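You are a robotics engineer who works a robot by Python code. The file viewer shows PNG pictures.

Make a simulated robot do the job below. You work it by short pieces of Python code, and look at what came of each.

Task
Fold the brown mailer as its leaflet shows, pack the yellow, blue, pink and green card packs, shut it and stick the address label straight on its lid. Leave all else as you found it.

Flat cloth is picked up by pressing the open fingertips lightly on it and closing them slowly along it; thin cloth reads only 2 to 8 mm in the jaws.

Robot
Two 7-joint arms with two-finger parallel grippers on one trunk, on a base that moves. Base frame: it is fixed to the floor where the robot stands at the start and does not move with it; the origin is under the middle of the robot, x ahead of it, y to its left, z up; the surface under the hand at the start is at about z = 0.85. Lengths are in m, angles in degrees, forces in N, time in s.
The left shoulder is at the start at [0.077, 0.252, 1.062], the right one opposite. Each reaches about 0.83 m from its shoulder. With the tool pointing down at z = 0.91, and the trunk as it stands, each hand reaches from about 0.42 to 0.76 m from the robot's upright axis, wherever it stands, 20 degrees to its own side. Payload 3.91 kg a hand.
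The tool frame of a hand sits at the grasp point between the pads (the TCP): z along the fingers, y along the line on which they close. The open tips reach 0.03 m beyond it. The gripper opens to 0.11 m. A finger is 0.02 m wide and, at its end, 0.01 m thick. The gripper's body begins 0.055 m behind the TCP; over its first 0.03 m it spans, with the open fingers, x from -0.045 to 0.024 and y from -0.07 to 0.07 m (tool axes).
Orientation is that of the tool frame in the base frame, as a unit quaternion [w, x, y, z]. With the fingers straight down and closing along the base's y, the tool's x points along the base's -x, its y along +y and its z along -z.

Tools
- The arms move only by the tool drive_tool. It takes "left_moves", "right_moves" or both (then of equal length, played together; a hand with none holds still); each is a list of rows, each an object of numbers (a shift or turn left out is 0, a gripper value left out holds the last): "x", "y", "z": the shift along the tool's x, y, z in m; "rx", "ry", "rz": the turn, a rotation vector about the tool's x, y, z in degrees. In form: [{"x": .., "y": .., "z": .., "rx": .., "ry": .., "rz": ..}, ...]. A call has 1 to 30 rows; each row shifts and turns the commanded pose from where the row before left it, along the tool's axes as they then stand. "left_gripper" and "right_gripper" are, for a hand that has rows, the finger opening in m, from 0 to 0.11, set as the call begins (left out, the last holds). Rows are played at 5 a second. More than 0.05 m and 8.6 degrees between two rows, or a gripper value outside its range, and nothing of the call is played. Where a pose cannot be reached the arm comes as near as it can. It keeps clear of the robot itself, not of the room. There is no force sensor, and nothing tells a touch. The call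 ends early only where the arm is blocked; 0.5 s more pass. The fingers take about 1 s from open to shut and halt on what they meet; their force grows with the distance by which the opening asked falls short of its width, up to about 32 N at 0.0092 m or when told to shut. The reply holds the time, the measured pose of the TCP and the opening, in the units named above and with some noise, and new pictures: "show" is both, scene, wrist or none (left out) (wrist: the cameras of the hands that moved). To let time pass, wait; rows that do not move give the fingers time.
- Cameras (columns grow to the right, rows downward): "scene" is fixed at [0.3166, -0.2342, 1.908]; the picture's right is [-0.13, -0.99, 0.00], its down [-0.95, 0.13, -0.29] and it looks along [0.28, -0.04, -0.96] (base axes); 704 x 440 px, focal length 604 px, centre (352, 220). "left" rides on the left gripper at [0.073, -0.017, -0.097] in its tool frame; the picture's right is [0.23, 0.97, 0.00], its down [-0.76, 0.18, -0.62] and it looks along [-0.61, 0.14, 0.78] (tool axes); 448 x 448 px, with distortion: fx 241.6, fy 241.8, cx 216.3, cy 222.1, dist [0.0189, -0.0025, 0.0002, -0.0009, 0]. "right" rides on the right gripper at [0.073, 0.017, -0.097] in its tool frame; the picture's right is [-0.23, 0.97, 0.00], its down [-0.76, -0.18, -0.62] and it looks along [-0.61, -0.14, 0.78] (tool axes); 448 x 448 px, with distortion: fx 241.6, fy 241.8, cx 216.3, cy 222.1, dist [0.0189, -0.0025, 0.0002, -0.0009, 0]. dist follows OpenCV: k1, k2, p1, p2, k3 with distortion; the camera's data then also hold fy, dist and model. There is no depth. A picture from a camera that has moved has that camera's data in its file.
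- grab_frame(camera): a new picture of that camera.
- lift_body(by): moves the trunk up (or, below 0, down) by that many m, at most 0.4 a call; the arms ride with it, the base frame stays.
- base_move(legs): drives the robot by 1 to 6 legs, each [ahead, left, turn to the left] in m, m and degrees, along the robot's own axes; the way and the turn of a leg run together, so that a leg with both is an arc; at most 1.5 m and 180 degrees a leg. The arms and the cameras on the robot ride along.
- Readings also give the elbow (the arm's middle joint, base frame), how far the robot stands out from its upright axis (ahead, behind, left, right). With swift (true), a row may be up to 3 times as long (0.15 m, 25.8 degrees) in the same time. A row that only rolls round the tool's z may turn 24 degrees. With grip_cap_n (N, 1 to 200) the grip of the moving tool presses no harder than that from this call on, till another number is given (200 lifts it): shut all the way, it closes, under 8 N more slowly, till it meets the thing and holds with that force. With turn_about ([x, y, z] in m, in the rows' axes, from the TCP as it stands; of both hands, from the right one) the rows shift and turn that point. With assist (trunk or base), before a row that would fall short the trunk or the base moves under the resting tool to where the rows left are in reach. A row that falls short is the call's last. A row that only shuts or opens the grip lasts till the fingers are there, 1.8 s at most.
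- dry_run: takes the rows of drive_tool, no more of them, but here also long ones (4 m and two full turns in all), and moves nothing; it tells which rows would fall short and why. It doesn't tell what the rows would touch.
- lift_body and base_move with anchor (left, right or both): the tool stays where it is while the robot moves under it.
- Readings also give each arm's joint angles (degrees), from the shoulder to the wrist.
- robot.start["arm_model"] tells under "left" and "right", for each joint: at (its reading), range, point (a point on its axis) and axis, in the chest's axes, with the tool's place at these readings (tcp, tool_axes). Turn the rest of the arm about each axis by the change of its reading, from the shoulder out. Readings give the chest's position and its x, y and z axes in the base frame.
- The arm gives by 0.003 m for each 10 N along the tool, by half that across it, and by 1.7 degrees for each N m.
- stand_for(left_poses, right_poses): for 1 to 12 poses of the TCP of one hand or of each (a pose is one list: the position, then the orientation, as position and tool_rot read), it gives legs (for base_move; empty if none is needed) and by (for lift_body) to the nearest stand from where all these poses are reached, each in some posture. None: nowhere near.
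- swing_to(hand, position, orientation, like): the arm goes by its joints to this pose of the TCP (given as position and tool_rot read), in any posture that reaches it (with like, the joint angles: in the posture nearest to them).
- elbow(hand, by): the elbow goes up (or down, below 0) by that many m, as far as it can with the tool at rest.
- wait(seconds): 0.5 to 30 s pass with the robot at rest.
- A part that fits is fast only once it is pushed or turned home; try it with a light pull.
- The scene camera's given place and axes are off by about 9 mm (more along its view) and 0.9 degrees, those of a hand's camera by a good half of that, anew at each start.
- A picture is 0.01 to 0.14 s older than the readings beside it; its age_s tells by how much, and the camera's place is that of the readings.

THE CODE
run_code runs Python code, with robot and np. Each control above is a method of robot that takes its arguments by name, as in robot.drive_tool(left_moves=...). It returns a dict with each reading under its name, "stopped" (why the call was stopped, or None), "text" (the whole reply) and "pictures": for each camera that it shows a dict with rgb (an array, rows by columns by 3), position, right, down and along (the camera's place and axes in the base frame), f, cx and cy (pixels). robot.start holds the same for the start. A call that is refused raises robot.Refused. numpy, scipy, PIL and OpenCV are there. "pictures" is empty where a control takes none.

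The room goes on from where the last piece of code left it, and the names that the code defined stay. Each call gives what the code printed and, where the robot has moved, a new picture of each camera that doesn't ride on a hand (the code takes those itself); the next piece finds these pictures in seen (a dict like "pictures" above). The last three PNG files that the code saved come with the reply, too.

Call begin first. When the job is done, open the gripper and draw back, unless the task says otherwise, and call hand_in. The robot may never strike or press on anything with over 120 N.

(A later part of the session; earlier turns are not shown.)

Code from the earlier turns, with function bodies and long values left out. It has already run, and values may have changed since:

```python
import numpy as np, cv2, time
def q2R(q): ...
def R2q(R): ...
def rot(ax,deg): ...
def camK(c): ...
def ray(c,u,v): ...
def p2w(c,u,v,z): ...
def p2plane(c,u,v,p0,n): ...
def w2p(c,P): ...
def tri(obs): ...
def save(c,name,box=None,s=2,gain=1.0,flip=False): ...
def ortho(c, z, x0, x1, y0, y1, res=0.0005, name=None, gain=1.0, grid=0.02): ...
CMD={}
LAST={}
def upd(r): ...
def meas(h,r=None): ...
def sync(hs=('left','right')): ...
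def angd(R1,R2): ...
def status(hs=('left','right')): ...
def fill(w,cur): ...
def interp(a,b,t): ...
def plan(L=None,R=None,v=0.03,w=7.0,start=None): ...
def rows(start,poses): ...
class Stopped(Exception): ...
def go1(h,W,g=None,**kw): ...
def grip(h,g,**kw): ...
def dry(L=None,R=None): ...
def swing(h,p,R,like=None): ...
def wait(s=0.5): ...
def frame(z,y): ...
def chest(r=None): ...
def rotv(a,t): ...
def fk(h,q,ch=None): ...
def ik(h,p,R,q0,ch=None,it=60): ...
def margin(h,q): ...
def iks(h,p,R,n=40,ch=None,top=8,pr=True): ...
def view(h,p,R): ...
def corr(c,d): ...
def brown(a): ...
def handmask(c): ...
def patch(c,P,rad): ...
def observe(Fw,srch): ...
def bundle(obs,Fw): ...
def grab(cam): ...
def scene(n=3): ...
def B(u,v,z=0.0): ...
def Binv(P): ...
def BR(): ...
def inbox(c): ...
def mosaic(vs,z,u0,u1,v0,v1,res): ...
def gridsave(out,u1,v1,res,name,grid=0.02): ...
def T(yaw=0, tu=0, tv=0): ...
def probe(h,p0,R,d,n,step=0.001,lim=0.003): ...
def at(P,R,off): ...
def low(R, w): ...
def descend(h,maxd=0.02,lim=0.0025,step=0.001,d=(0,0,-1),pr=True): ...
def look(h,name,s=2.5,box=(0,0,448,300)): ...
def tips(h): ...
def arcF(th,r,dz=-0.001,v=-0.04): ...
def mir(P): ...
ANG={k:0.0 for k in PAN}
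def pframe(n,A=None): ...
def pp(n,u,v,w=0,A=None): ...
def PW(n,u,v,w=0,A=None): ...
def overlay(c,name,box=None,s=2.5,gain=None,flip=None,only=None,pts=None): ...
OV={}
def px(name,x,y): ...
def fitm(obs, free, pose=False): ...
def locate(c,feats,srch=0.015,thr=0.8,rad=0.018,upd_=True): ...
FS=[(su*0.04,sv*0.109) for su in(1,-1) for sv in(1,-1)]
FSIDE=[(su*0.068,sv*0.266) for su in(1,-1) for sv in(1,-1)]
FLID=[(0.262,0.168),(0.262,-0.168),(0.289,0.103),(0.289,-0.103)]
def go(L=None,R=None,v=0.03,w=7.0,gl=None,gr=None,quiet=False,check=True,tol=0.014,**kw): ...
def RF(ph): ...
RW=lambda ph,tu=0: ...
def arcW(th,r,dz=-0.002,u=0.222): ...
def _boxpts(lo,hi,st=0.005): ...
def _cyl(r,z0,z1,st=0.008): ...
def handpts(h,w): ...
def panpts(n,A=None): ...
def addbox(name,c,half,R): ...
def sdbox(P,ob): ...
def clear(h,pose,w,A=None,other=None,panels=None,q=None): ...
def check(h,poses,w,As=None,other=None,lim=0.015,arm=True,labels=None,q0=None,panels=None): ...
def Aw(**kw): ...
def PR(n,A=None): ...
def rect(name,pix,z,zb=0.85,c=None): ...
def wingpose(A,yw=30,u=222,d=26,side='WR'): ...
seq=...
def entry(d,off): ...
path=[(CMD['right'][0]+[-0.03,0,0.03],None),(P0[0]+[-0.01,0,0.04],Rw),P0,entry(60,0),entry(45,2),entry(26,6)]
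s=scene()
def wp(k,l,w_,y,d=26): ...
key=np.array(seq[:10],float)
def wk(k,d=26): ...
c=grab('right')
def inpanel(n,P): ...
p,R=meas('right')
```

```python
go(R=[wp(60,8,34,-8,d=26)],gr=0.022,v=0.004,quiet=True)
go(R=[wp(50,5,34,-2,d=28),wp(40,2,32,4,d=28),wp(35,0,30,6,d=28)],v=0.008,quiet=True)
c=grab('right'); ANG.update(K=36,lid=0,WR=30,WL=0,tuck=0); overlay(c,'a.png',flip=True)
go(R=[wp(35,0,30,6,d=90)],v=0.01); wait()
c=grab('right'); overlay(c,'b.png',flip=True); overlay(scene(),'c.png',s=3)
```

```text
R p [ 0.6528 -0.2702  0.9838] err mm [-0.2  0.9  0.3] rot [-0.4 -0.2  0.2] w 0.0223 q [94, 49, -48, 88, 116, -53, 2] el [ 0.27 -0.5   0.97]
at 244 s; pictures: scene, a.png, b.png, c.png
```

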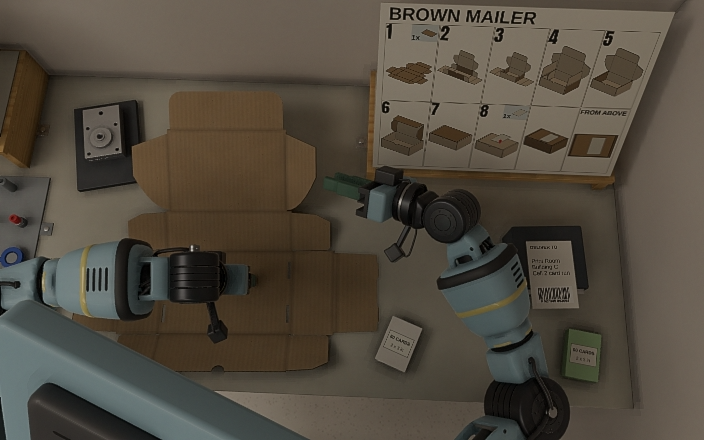

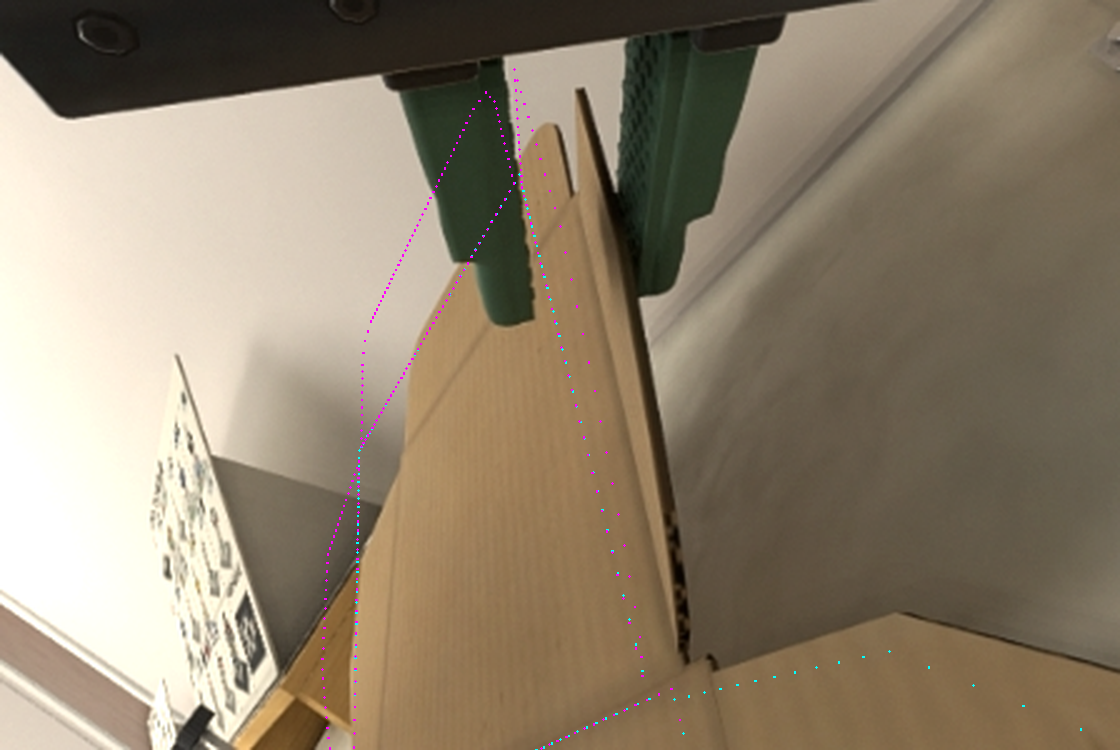

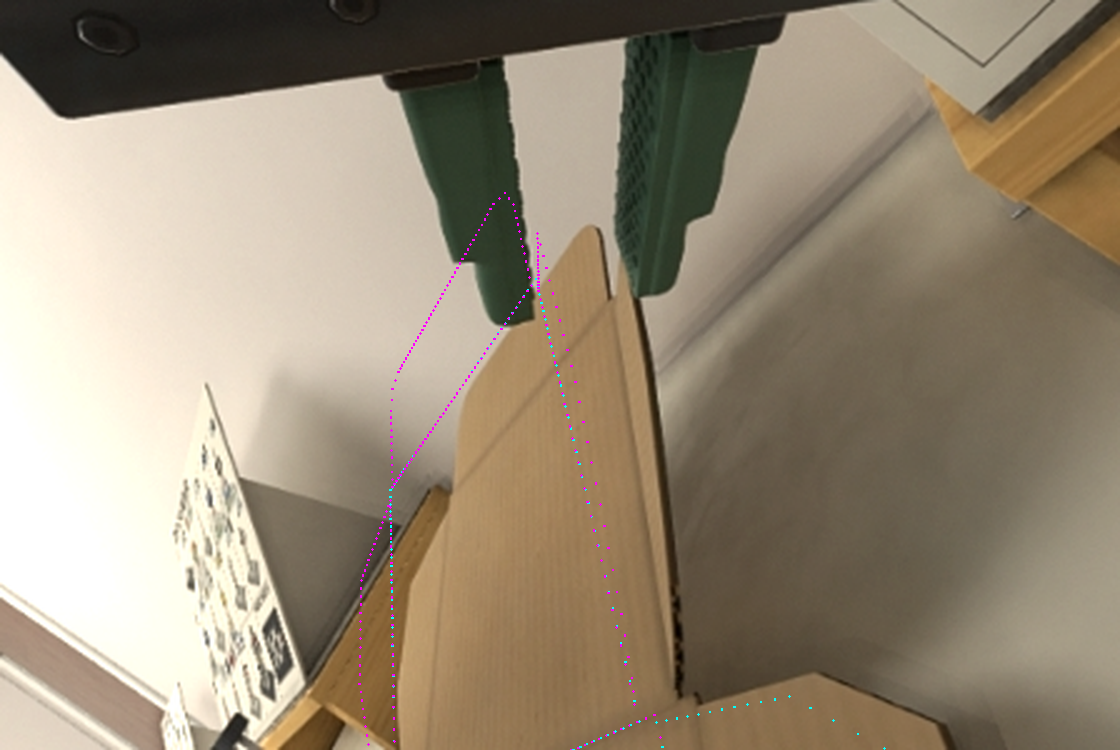

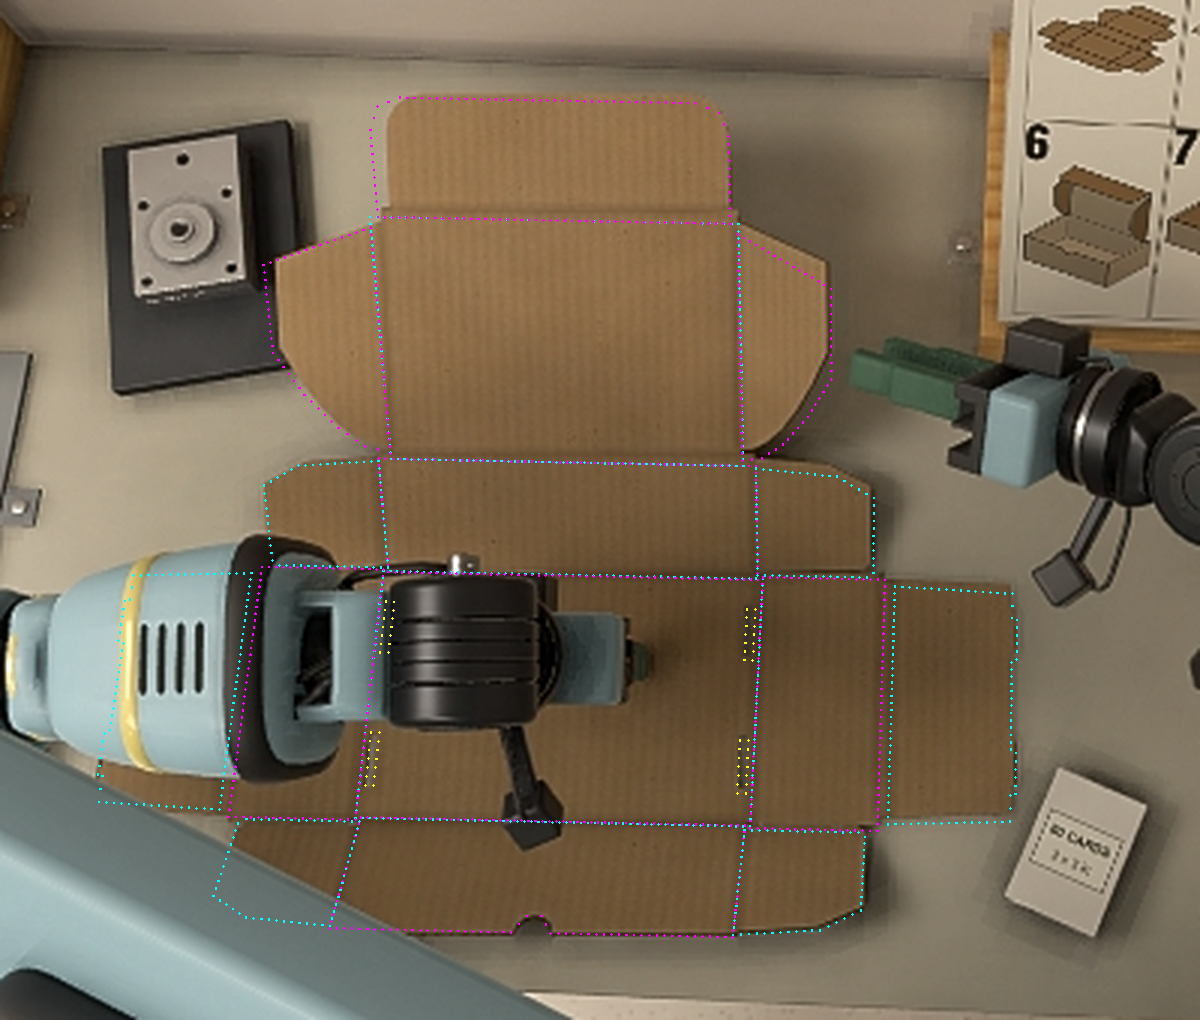

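```python
fitm([('c.png',1011,586,'IR',68,-266),('c.png',1011,818,'IR',-68,-266),('c.png',99,808,'IL',-68,266),('c.png',382,208,'lid',291,104.5),('c.png',738,211,'lid',291,-104.5),
 ('c.png',265,484,'KL',128,182),('c.png',870,484,'KR',128,-182),('c.png',277,260,'WL',262,168),('c.png',826,263,'WR',262,-168),
 ('b.png',815,673,'KR',141,-160),('b.png',945,722,'KR',128,-182),('b.png',612,298,'lid',291,-104.5)],['K','lid','WL','WR'],pose=True)
overlay(OV['c.png'][0],'c.png',s=3); overlay(OV['b.png'][0],'b.png',flip=True)
WO=0.05
def lidpose(k,l,yw,u=205,v=-90,off=0,tilt=0):
    A=Aw(K=k,lid=l); R=PR('lid',A)@rot('x',-tilt)@rot('z',-yw)@frame((0,1,0),(0,0,1))
    return at(PW('lid',u,v,-1-off,A),R,(0,-WO/2,0.03))
sq=[(30,0,-22),(40,4,-22),(55,8,-22),(70,8,-22),(85,8,-22),(100,8,-22),(115,8,-22),(122,8,-22)]
As=[Aw(K=k,lid=l) for k,l,y in sq]
PS=[lidpose(*s_) for s_ in sq]
check('right',PS,WO,As,labels=sq,lim=0.02)
H2=at(B(-0.03,0.105,0.008),T(0,25,-40),(0,0,0.03))
check('left',[H2]*4,0,As[4:],labels=sq[4:],lim=0.02)
```

```text
{'K': 26.4, 'lid': -1.1, 'WL': 2.9, 'WR': 33.5} {'o': array([ 0.5285, -0.0424,  0.85  ]), 'yaw': np.float64(-7.530306143355012)} res [ 0.1 -0.6  0.6 -2.1  0.7 -0.3  0.8  0.8  0.6  0.2  0.6  0.   0.8  0.9 -0.  -0.1  0.   0.2 -3.3  1.   3.7 -1.8  0.   0.6]
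(30, 0, -22) q [ 113    6  -52    8  129 -109  -37] m6 IK FAIL wrist/leaf:-20 f-/WR:0 f-/lid:0 body/WR:1 body/leaf:5 f+/WR:13 body/stand:19
(40, 4, -22) q [ 117    4  -54    2  127 -110  -51] m0 IK FAIL f-/WR:0 f-/lid:0 body/WR:1 wrist/leaf:12 f+/WR:13
(55, 8, -22) q [ 120    4  -56    2  126 -109  -67] m0 IK FAIL f-/WR:0 f-/lid:0 body/WR:1 f+/WR:13
(70, 8, -22) q [ 121    4  -58    2  127 -109  -80] m0 IK FAIL f-/WR:0 f-/lid:0 body/WR:1 f+/WR:13
(85, 8, -22) q [ 121    5  -60    2  129 -108  -94] m0 IK FAIL f-/WR:0 f-/lid:0 body/WR:1 f+/WR:13
(100, 8, -22) q [ 119    5  -62    2  132 -107 -110] m0 IK FAIL f-/WR:0 f-/lid:0 body/WR:1 f+/WR:13
(115, 8, -22) q [ 115    6  -64    2  137 -106 -129] m0 IK FAIL f-/WR:0 f-/lid:0 body/WR:1 f+/WR:13
(122, 8, -22) q [ 112    7  -65    2  141 -105 -139] m0 IK FAIL f-/WR:0 f-/lid:0 body/WR:1 f+/WR:13 arm/stand:17 arm/leaf:17
(85, 8, -22) q [102  61 -80 140  54 -52  97] m3 f+/table:-1 f+/base:0 f+/SL:2 f-/base:3 f-/table:5 f-/SL:11 body/FL:15
(100, 8, -22) q [102  61 -80 140  54 -52  97] m3 f+/table:-1 f+/base:0 f+/SL:2 f-/base:3 f-/table:5 f-/SL:11 body/FL:15
(115, 8, -22) q [102  61 -80 140  54 -52  97] m3 f+/table:-1 f+/base:0 f+/SL:2 f-/base:3 f-/table:5 f-/SL:11 body/FL:15
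(122, 8, -22) q [102  61 -80 140  54 -52  97] m3 f+/table:-1 f+/base:0 f+/SL:2 f-/base:3 f-/table:5 body/WL:6 f-/SL:11 body/FL:15
at 244 s; pictures: c.png, b.png
```

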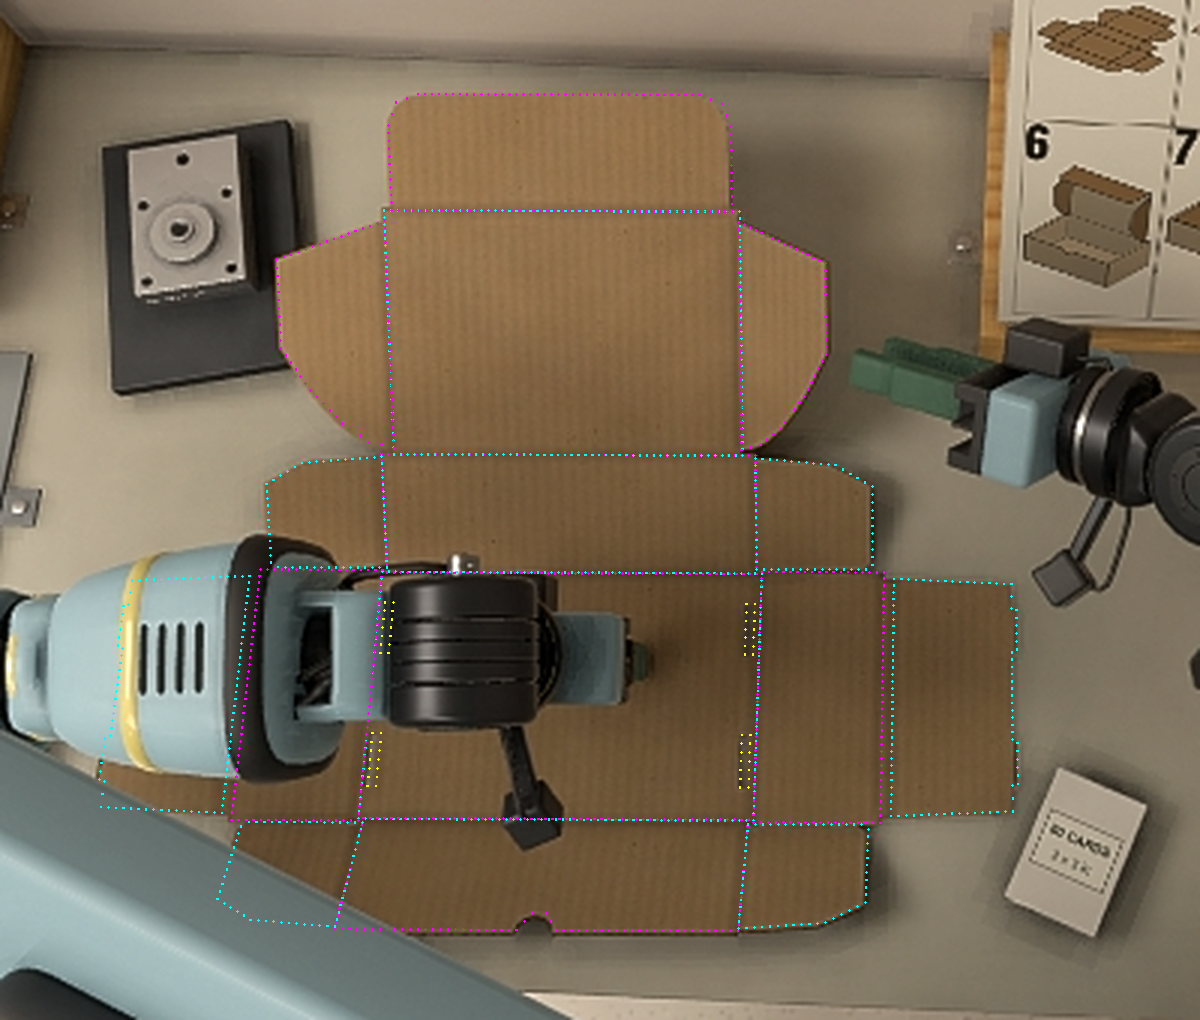

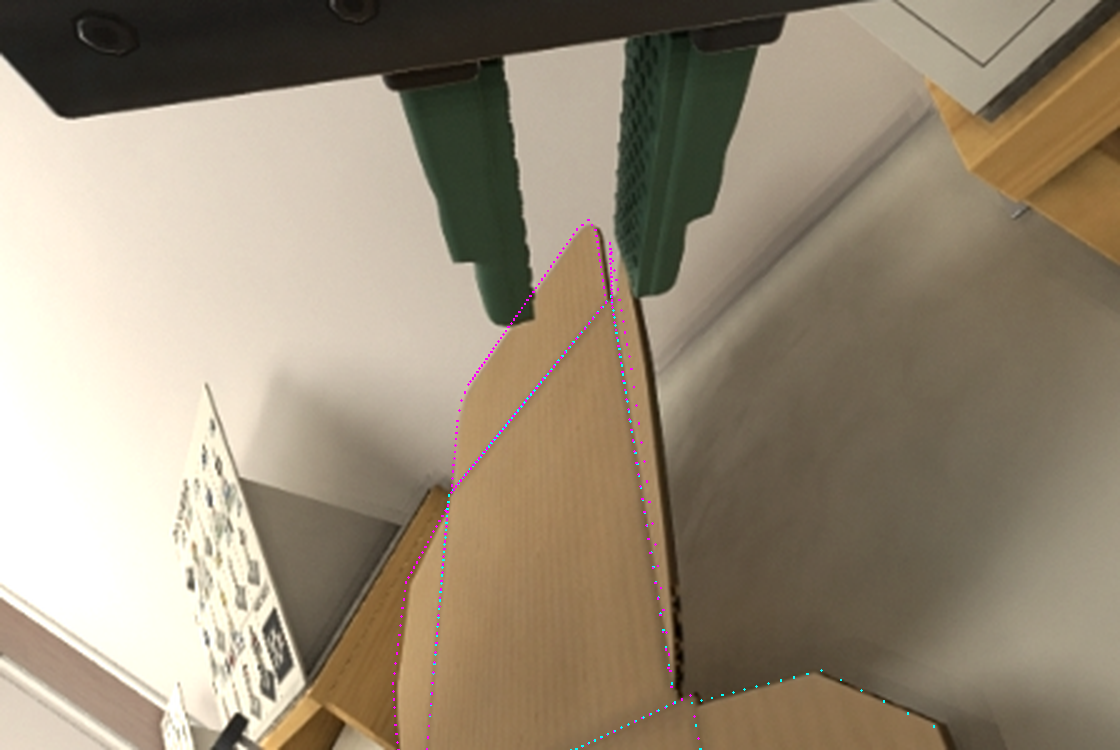

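```python
WO=0.04
def lidpose(k,l,yw,tilt=18,u=205,eng=14,off=0):
    A=Aw(K=k,lid=l); R=PR('lid',A)@rot('x',-tilt)@rot('z',-yw)@frame((0,1,0),(0,0,1))
    return at(PW('lid',u,-104.5,-1-off,A),R,(0,-WO/2,0.03-eng/1000))
sq=[(26,-1,8),(40,4,4),(55,8,-3),(70,8,-10),(85,8,-16),(100,8,-20),(115,8,-24),(125,8,-26)]
As=[Aw(K=k,lid=l) for k,l,y in sq]
PS=[lidpose(*s_) for s_ in sq]
check('right',PS,WO,As,labels=sq,lim=0.02)
for H2 in [at(B(-0.02,0.125,0.008),T(0,15,-45),(0,0,0.03)),at(B(-0.02,0.125,0.008),T(-90,10,-40),(0,0,0.03))]:
    check('left',[H2]*2,0,As[6:],labels=sq[6:],lim=0.025)
```

```text
(26, -1, 8) q [ 90  32 -50  74 122 -53  -3] m41 f-/lid:0 f-/WR:0 arm/table:9 body/WR:10 arm/white:18
(40, 4, 4) q [ 87  36 -46  84 120 -50 -15] m43 arm/table:-1 f-/WR:0 f-/lid:0 body/WR:9
(55, 8, -3) q [ 86  39 -44  93 117 -50 -26] m47 arm/table:-2 f-/WR:0 f-/lid:0 body/WR:6
(70, 8, -10) q [ 85  44 -44 102 112 -48 -31] m41 f-/WR:0 f-/lid:0 body/WR:1 arm/table:3
(85, 8, -16) q [ 82  49 -44 113 104 -43 -34] m30 f-/lid:0 f-/WR:0 body/WR:1 arm/table:7
(100, 8, -20) q [ 78  54 -44 123  94 -35 -38] m20 f-/lid:0 f-/WR:0 body/WR:1 arm/table:8
(115, 8, -24) q [ 71  59 -45 132  78 -26 -39] m11 body/WR:0 f-/WR:0 f-/lid:0 arm/table:9 cam/IR:17 cam/table:19
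(125, 8, -26) q [ 64  60 -44 136  64 -19 -39] m8 body/WR:0 f-/WR:0 f-/lid:0 cam/IR:0 arm/table:1 cam/table:3 cam/TR:19
(115, 8, -24) q [ 99  65 -75 131  82 -45  72] m12 f+/table:-1 f+/SL:0 f-/SL:4 f-/table:6 body/WL:6 f-/base:8 f+/base:9 body/IL:18 body/table:21
(125, 8, -26) q [ 99  65 -75 131  82 -45  72] m12 f+/table:-1 f+/SL:0 body/WL:0 f-/SL:4 f-/table:6 f-/base:8 f+/base:9 body/IL:18 body/table:21
(115, 8, -24) q [116  62 -90 128  90 -47 -21] m15 f+/SL:0 f-/SL:0 f-/table:0 f+/table:2 body/WL:3 f-/base:9 f+/base:11 cam/table:24 cam/IL:24
(125, 8, -26) q [116  62 -90 128  90 -47 -21] m15 body/WL:0 f+/SL:0 f-/SL:0 f-/table:0 f+/table:2 f-/base:9 f+/base:11 f+/WL:23 cam/table:24
at 244 s; pictures: none, as the robot has not moved
```

```python
go(L=[(CMD['left'][0]+[0,0,0.04],None),(B(-0.01,0.2,0.10),T(-45,5,-15))],quiet=True)
go(R=[(CMD['right'][0]+BR()@np.array([-0.06,-0.01,0.0]),None)],quiet=True)
r=upd(robot.lift_body(by=0.10)); sync(); status()
check('right',PS,WO,As,labels=sq,lim=0.03)
H2=at(B(-0.005,0.148,0.0),T(-90,5,-40),(0,0,0.03))
check('left',[H2]*3,0.06,As[5:],labels=sq[5:],lim=0.025)
overlay(scene(),'c.png',s=3)
```

```text
L p [0.5432 0.1572 1.0486] err mm [0. 0. 0.] rot [0. 0. 0.] w 0.0798 q [94, 48, -52, 116, 89, -100, 21] el [0.42 0.46 1.1 ]
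R p [ 0.5925 -0.2728  1.0815] err mm [0. 0. 0.] rot [0. 0. 0.] w 0.0223 q [68, 44, -24, 97, 103, -64, 9] el [ 0.23 -0.48  1.01]
(26, -1, 8) q [ 72  18 -31  57 108 -65 -16] m41 f-/lid:0 f-/WR:0 body/WR:10 f+/WR:21 body/table:29
(40, 4, 4) q [ 67  22 -28  69 107 -63 -28] m44 f-/WR:0 f-/lid:0 body/WR:9 f+/WR:21 arm/white:30
(55, 8, -3) q [ 63  25 -27  81 105 -62 -38] m48 f-/WR:0 f-/lid:0 body/WR:6 f+/WR:21 arm/table:25
(70, 8, -10) q [ 59  29 -27  93 100 -59 -43] m51 f-/WR:0 f-/lid:0 body/WR:1 arm/table:18 f+/WR:21
(85, 8, -16) q [ 54  33 -27 104  94 -55 -49] m39 f-/lid:0 f-/WR:0 body/WR:1 arm/table:9 f+/WR:21
(100, 8, -20) q [ 46  36 -25 114  89 -48 -58] m30 arm/table:-2 f-/lid:0 f-/WR:0 body/WR:1 f+/WR:21
(115, 8, -24) q [ 36  38 -24 121  83 -40 -70] m23 arm/table:-12 body/WR:0 f-/WR:0 f-/lid:0 cam/IR:17 cam/table:19 f+/WR:21 cam/TR:27
(125, 8, -26) q [ 30  38 -23 123  83 -33 -83] m21 arm/table:-18 body/WR:0 f-/WR:0 f-/lid:0 cam/IR:0 cam/table:3 cam/TR:19 f+/WR:21 cam/SR:24
(100, 8, -20) q [ 65  52 -54 111  86 -61 -44] m33 f-/table:-9 f+/table:-4 f+/SL:-1 f-/SL:-1 cam/blue:7 cam/table:19 f+/TL:20 f-/TL:20 f-/base:22
(115, 8, -24) q [ 65  52 -54 111  86 -61 -44] m33 f-/table:-9 f+/table:-4 f+/SL:-1 f-/SL:-1 cam/blue:7 f+/KL:13 body/WL:14 cam/table:19 f+/TL:20
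(125, 8, -26) q [ 65  52 -54 111  86 -61 -44] m33 f-/table:-9 f+/table:-4 f+/SL:-1 f-/SL:-1 f+/KL:3 body/WL:6 cam/blue:7 cam/table:19 f+/TL:20
at 249 s; pictures: scene, c.png
```

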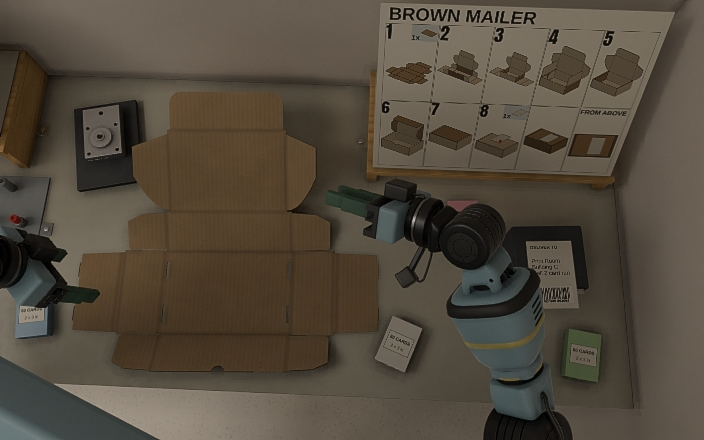

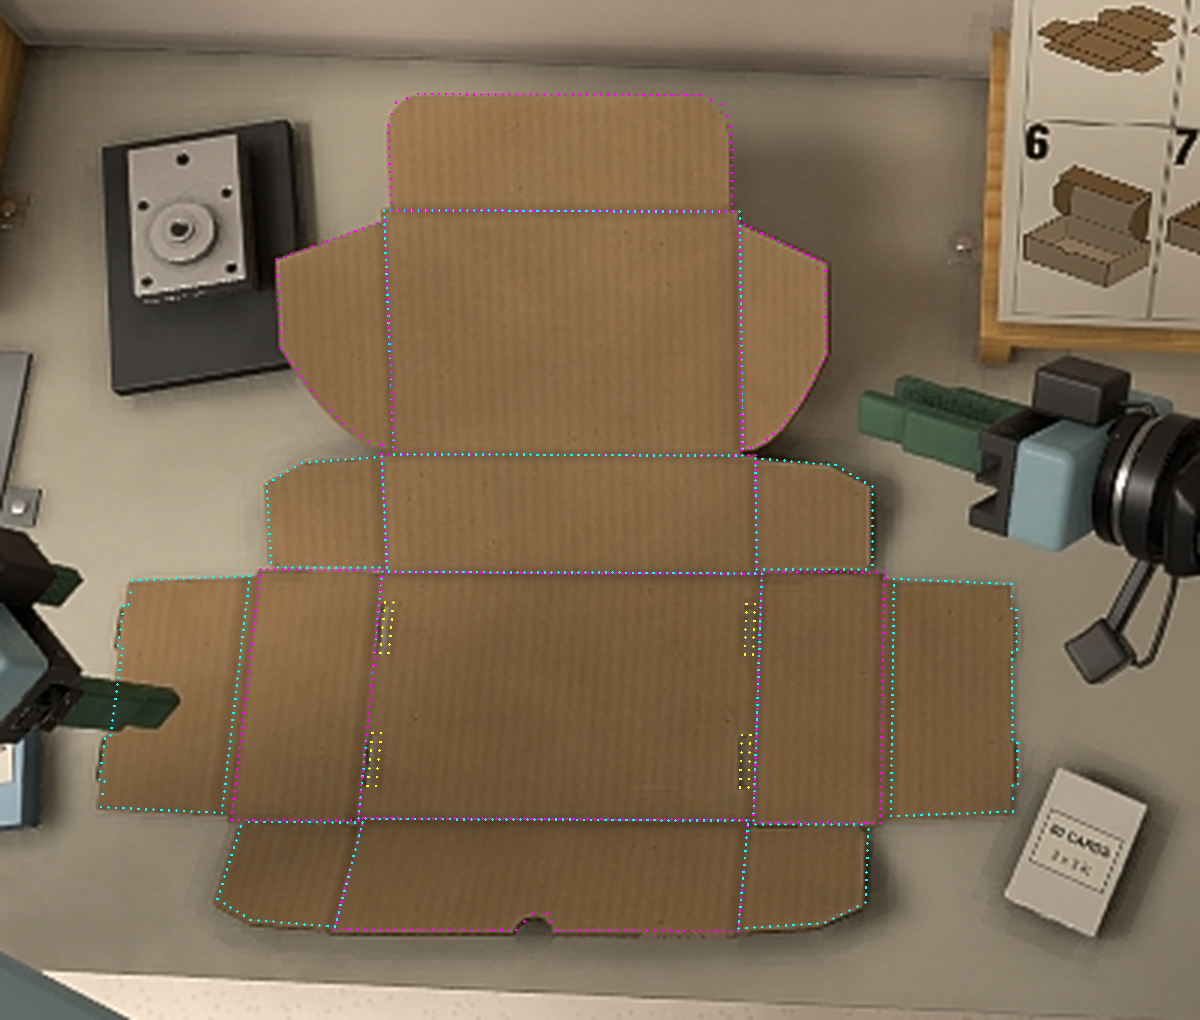

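```python
def elbow_to(h,z):
    d=z-LAST[h+'_elbow'][2]
    if abs(d)>0.01: upd(robot.elbow(hand=h,by=float(d)))
    status([h])
elbow_to('right',1.16); elbow_to('left',1.16)
ANG['F']=22
go(L=[(B(0.0,0.08,0.14),T(0,10,0)),at(B(0.015,0.0,0.04),T(0,12,0),(0,0,0.03)),at(B(0.015,0.0,0.01),T(0,12,0),(0,0,0.03))],gl=0.08,quiet=True)
go(L=[at(B(0.015,0.0,-0.003),T(0,12,0),(0,0,0.03))],v=0.004); tips('left')
Pa=lidpose(26,-1,8,eng=-70,off=6); Pb=lidpose(26,-1,8,eng=14,off=5)
check('right',[Pa,interp(Pa,Pb,.3),interp(Pa,Pb,.6),Pb]+PS[1:],WO,[None]*4+As[1:],lim=0.03)
go(R=[(Pa[0]+[-0.02,0,0.05],Pa[1]),Pa],gr=WO)
c=grab('right'); overlay(c,'a.png',flip=True)
```

```text
R p [ 0.5925 -0.2734  1.0816] err mm [ 0.  -0.6  0.1] rot [ 0.1 -0.1 -0. ] w 0.0223 q [108, 62, -86, 97, 143, -37, -13] el [ 0.21 -0.53  1.15]
L p [0.544  0.1556 1.049 ] err mm [ 0.8 -1.6  0.4] rot [ 0.1 -0.   0. ] w 0.0798 q [110, 53, -72, 116, 96, -88, 21] el [0.42 0.48 1.15]
L p [ 0.5359 -0.0427  0.8836] err mm [-1.3  0.8  7.3] rot [-0.1  0.  -0.1] w 0.0798 q [101, 14, -91, 96, 65, -86, 85] el [0.48 0.27 1.09]
left tips (box mm) [array([13.6, 40.5,  4.2]), array([ 13.5, -39.3,   4.3])]
0 q [ 91  40 -82  60 163 -54 -37] m1 f+/WR:17 f-/WR:25
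1 q [ 91  37 -82  59 162 -52 -37] m1 f+/WR:15 f-/WR:17 body/stand:26
2 q [ 91  34 -82  57 162 -51 -37] m1 f-/WR:10 f+/WR:16 f-/lid:16 body/stand:26
3 q [ 91  29 -83  54 162 -49 -37] m2 f-/WR:6 f-/lid:6 body/WR:8 f+/WR:16 body/table:24 f+/lid:26 body/stand:28
4 q [ 89  36 -78  69 159 -43 -51] m5 f-/WR:0 f-/lid:0 body/WR:9 f+/WR:21
5 q [ 88  42 -76  81 154 -39 -62] m10 f-/WR:0 f-/lid:0 body/WR:6 f+/WR:21
6 q [ 89  48 -77  92 147 -33 -68] m17 f-/WR:0 f-/lid:0 body/WR:1 f+/WR:21
7 q [ 88  53 -79 104 139 -24 -73] m25 f-/lid:0 f-/WR:0 body/WR:1 f+/WR:21
8 q [ 84  57 -80 113 132 -14 -82] m30 f-/lid:0 f-/WR:0 body/WR:1 f+/WR:21
9 q [ 76  60 -78 120 124  -4 -93] m23 body/WR:0 f-/WR:0 f-/lid:0 cam/IR:17 cam/table:19 f+/WR:21 cam/TR:27
10 q [  61   59  -67  122  118   -2 -103] m21 body/WR:0 f-/WR:0 f-/lid:0 cam/IR:0 cam/table:3 cam/TR:19 f+/WR:21 cam/SR:24 cam/white:28
R p [ 0.6618 -0.2523  0.9433] err mm [-1.7  2.1  2.7] rot [ 0.2  0.  -0.2] w 0.0403 q [81, 38, -59, 61, 141, -58, -26] el [ 0.29 -0.44  1.02]
at 258 s; pictures: scene, a.png
```

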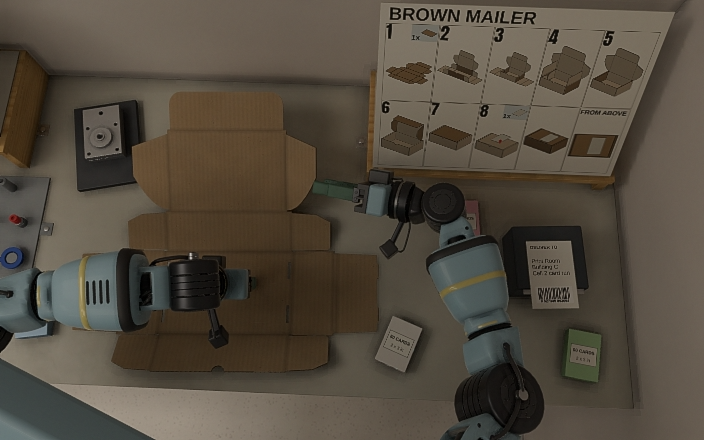

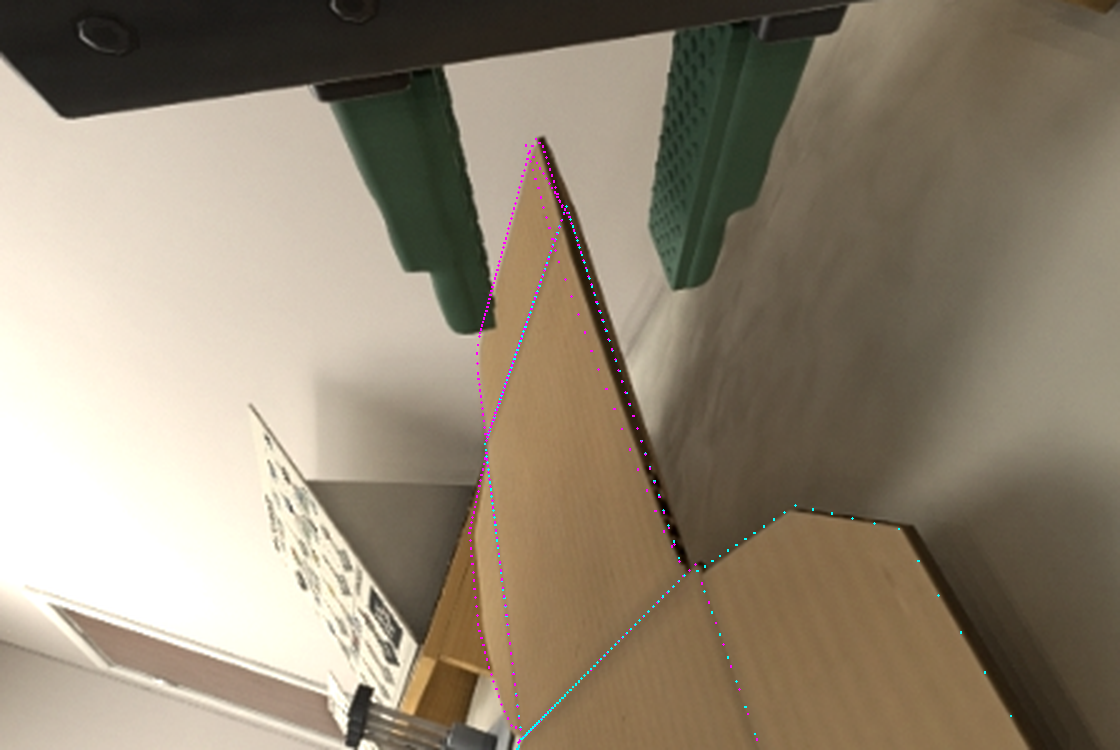

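```python
sq=np.array([(26,-1,8),(40,4,4),(55,8,-3),(70,8,-8),(85,8,-13),(100,8,-17),(115,8,-22),(130,8,-26)],float)
def lk(k,eng=11,**kw): return lidpose(k,np.interp(k,sq[:,0],sq[:,1]),np.interp(k,sq[:,0],sq[:,2]),eng=eng,**kw)
go(R=[lk(26,off=5)],v=0.012)
go(R=[lk(k) for k in range(27,56,3)])
ANG.update(K=54,lid=8); c=grab('right'); overlay(c,'a.png',flip=True)
go(R=[lk(k) for k in range(57,84,3)])
ANG.update(K=81,lid=8); c=grab('right'); overlay(c,'b.png',flip=True); overlay(scene(),'c.png',s=3)
```

```text
R p [ 0.6928 -0.1834  0.9267] err mm [-0.8 -2.   2.9] rot [ 0.  -0.2 -0.1] w 0.0403 q [82, 27, -61, 55, 139, -54, -26] el [ 0.32 -0.4   1.01]
R p [ 0.6348 -0.1771  0.9754] err mm [-1.1 -3.2  1.9] rot [ 0.  -0.2 -0.1] w 0.0407 q [76, 38, -55, 80, 132, -46, -48] el [ 0.27 -0.45  1.01]
R p [ 0.5754 -0.1661  0.9882] err mm [-0.1 -0.5  2.5] rot [ 0.1 -0.3 -0.4] w 0.0407 q [70, 48, -55, 101, 123, -35, -61] el [ 0.23 -0.48  1.01]
at 265 s; pictures: scene, a.png, b.png, c.png
```

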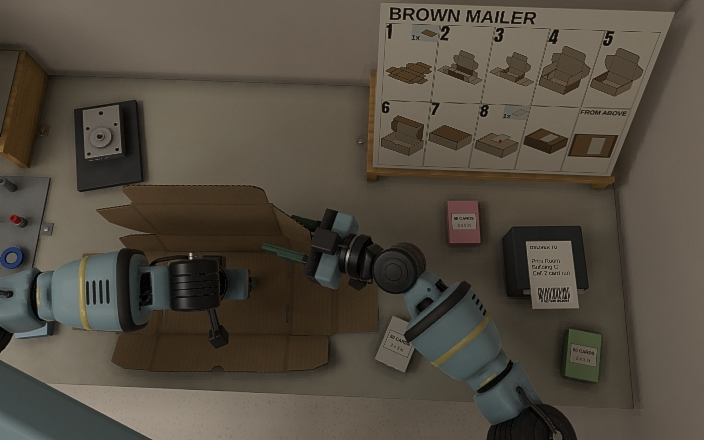

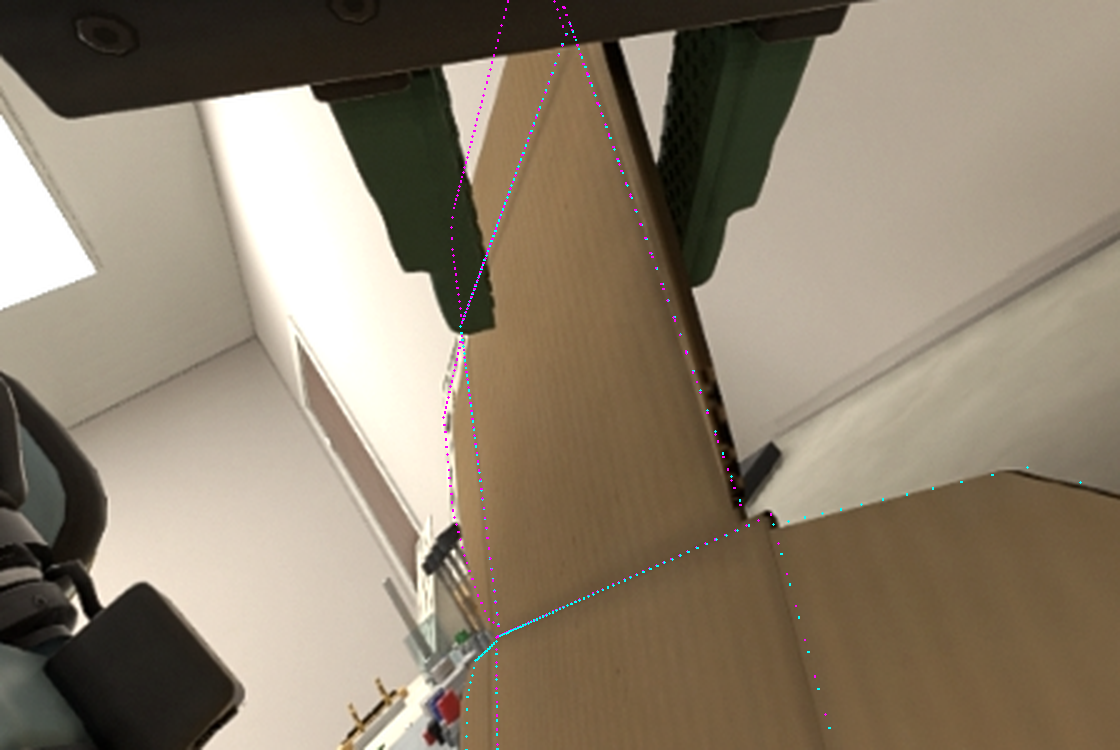

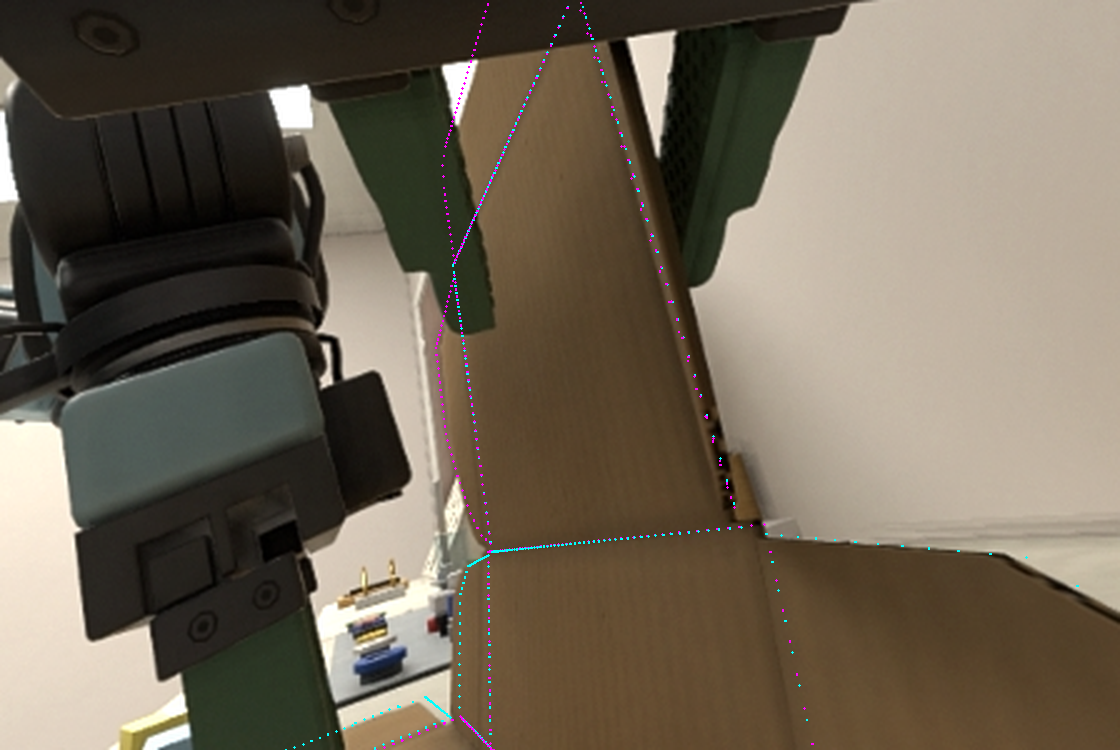

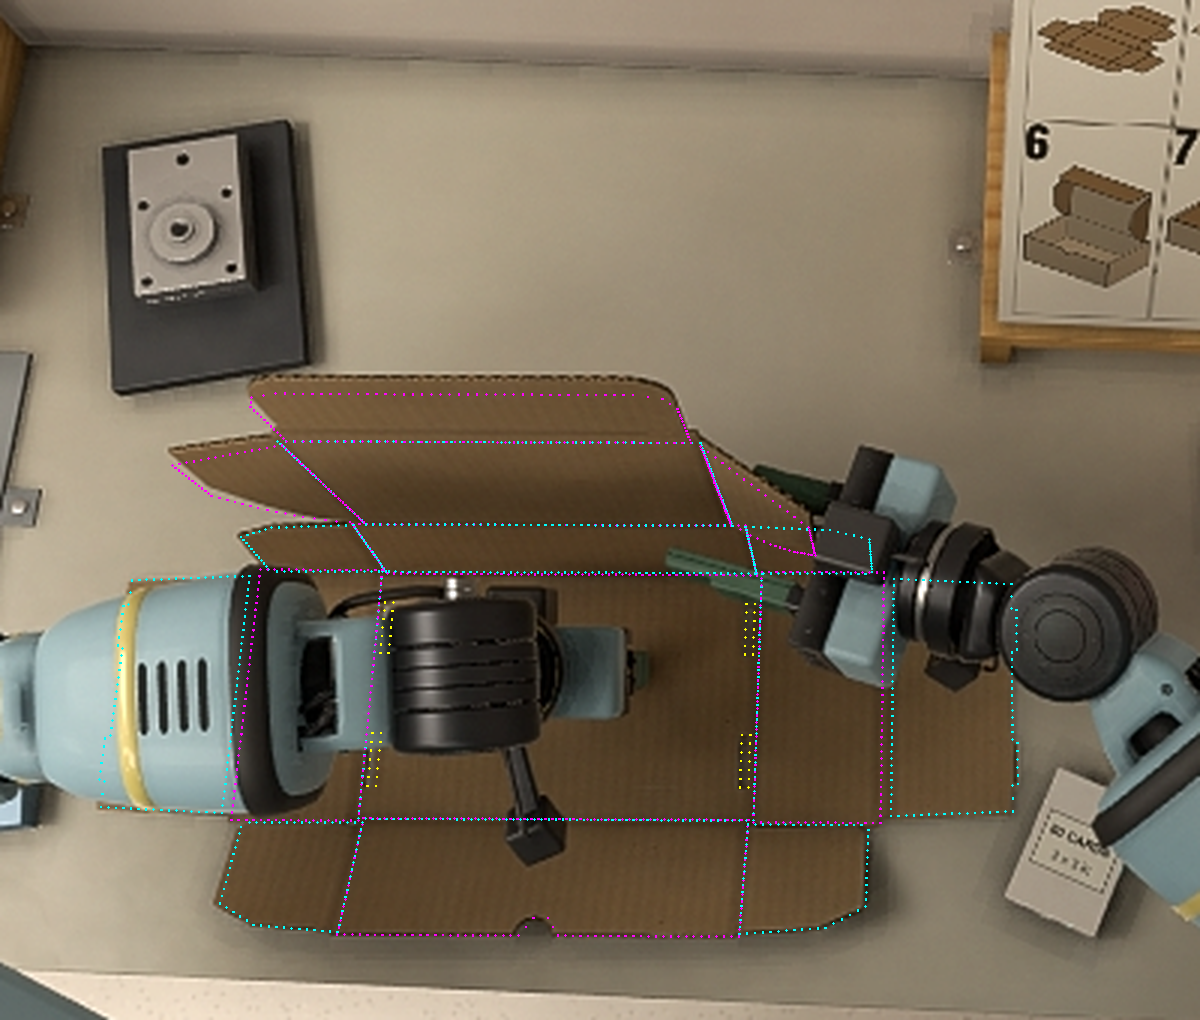

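```python
sq[1:,1]=[3,5.5,5.5,5.5,5.5,5.5,5.5]
go(R=[lk(k) for k in range(78,39,-4)],quiet=True); wait(1)
ANG.update(K=52,lid=0); s=scene(); overlay(s,'a.png',s=3)
RH=T(-90,5,-36)
go(L=[(CMD['left'][0]+[0,0,0.04],None),(B(-0.005,0.15,0.12),T(-45,5,-18)),at(B(-0.01,0.148,0.05),RH,(0,0,0.03)),at(B(-0.01,0.148,0.014),RH,(0,0,0.03))],gl=0.055,quiet=True)
go(L=[at(B(-0.01,0.148,0.001),RH,(0,0,0.03))],v=0.004); tips('left')
s=scene(); overlay(s,'b.png',s=3)
c=grab('right'); overlay(c,'c.png',flip=True)
```

```text
L p [0.5379 0.1238 0.8846] err mm [0.2 0.4 9.4] rot [-0.2  0.2  0. ] w 0.0548 q [88, 57, -80, 113, 90, -52, -38] el [0.38 0.5  1.08]
left tips (box mm) [array([ 17.4, 149.7,  12.3]), array([-37.2, 146.9,   8.6])]
at 273 s; pictures: scene, a.png, b.png, c.png
```

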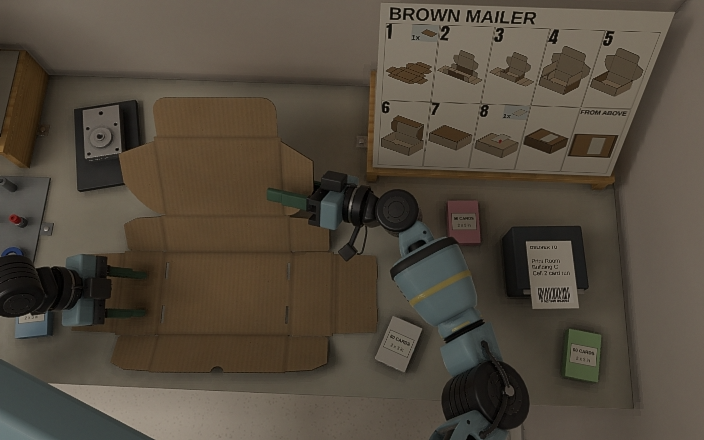

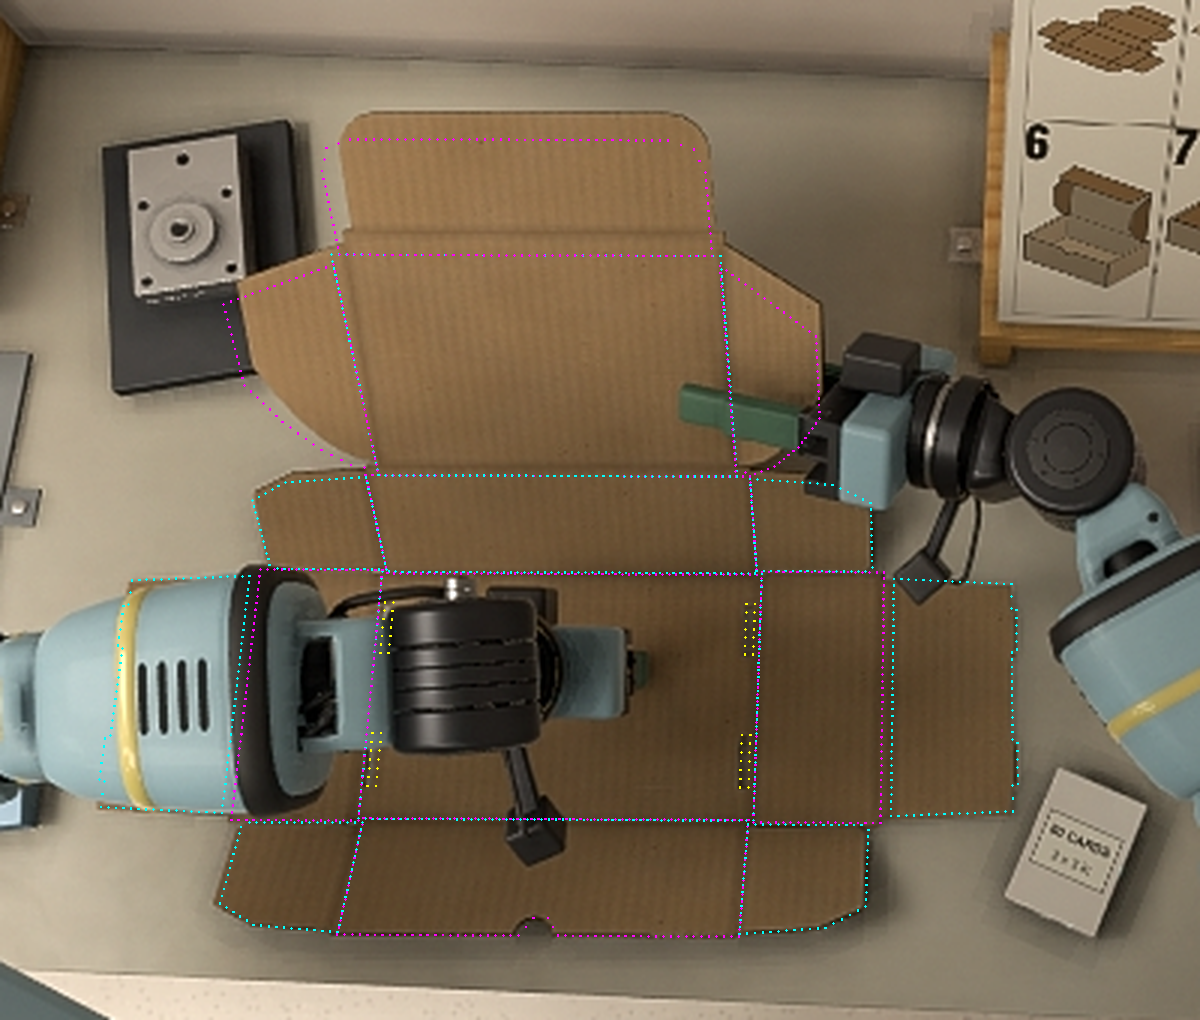

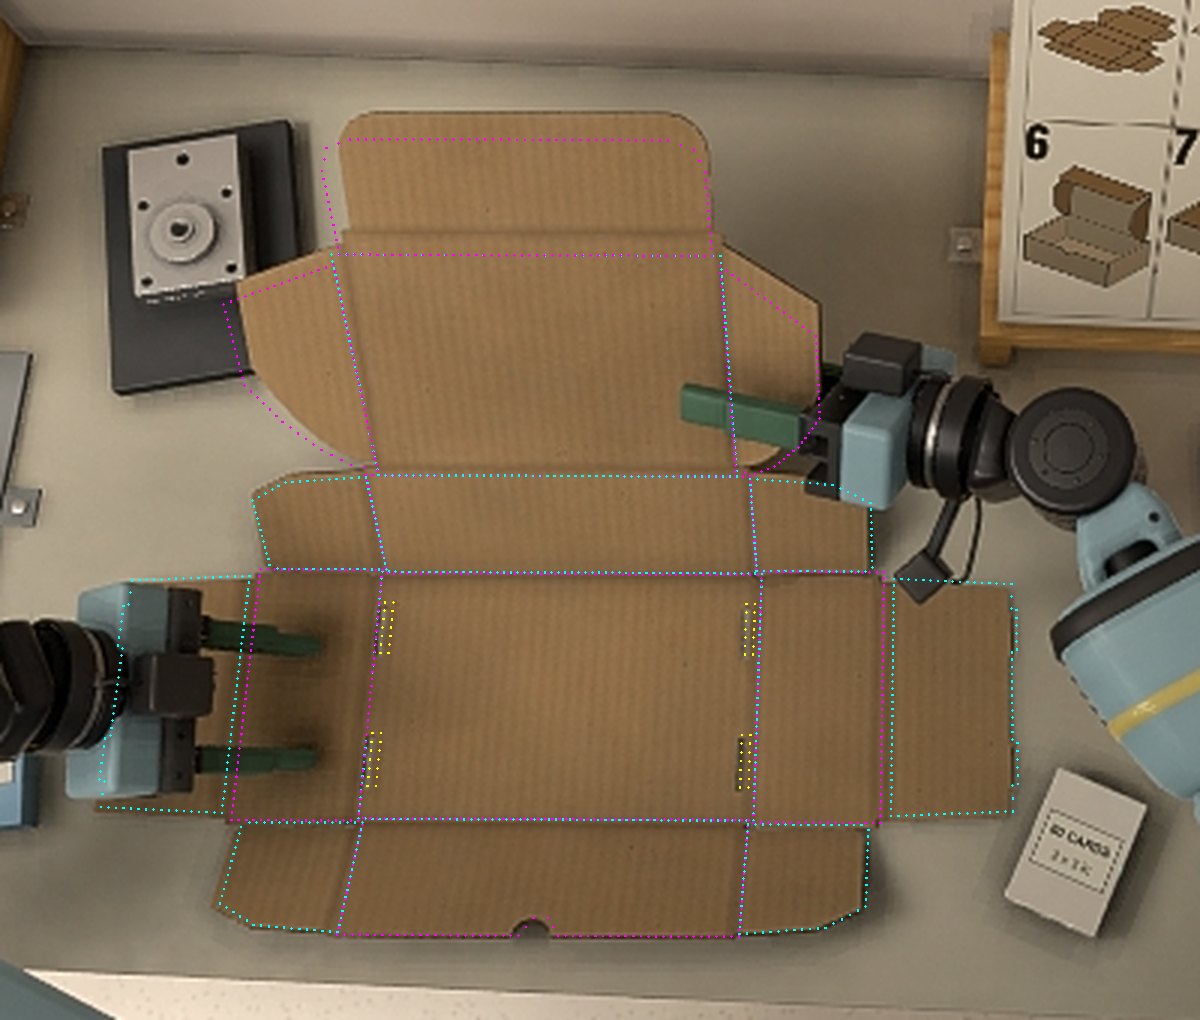

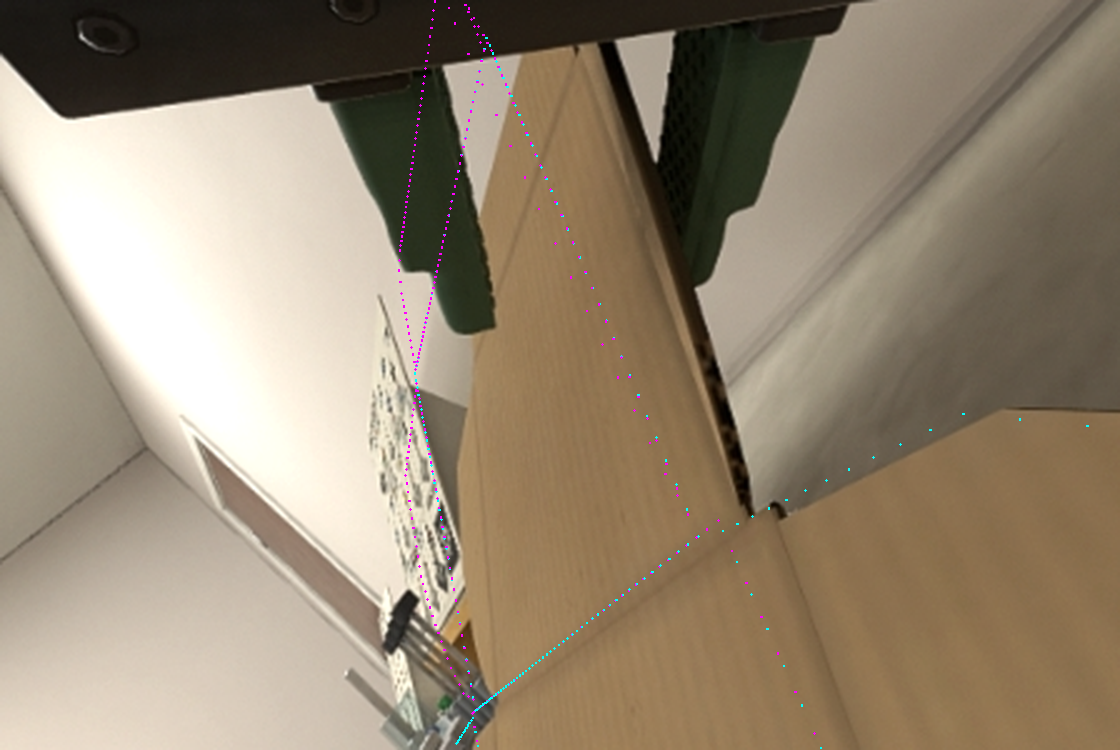

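```python
go(R=[lk(k) for k in range(39,28,-3)],quiet=True); wait(1)
ANG.update(K=40,lid=0); c=grab('right'); overlay(c,'a.png',flip=True); overlay(scene(),'b.png',s=3)
```

```text
at 275 s; pictures: scene, a.png, b.png
```

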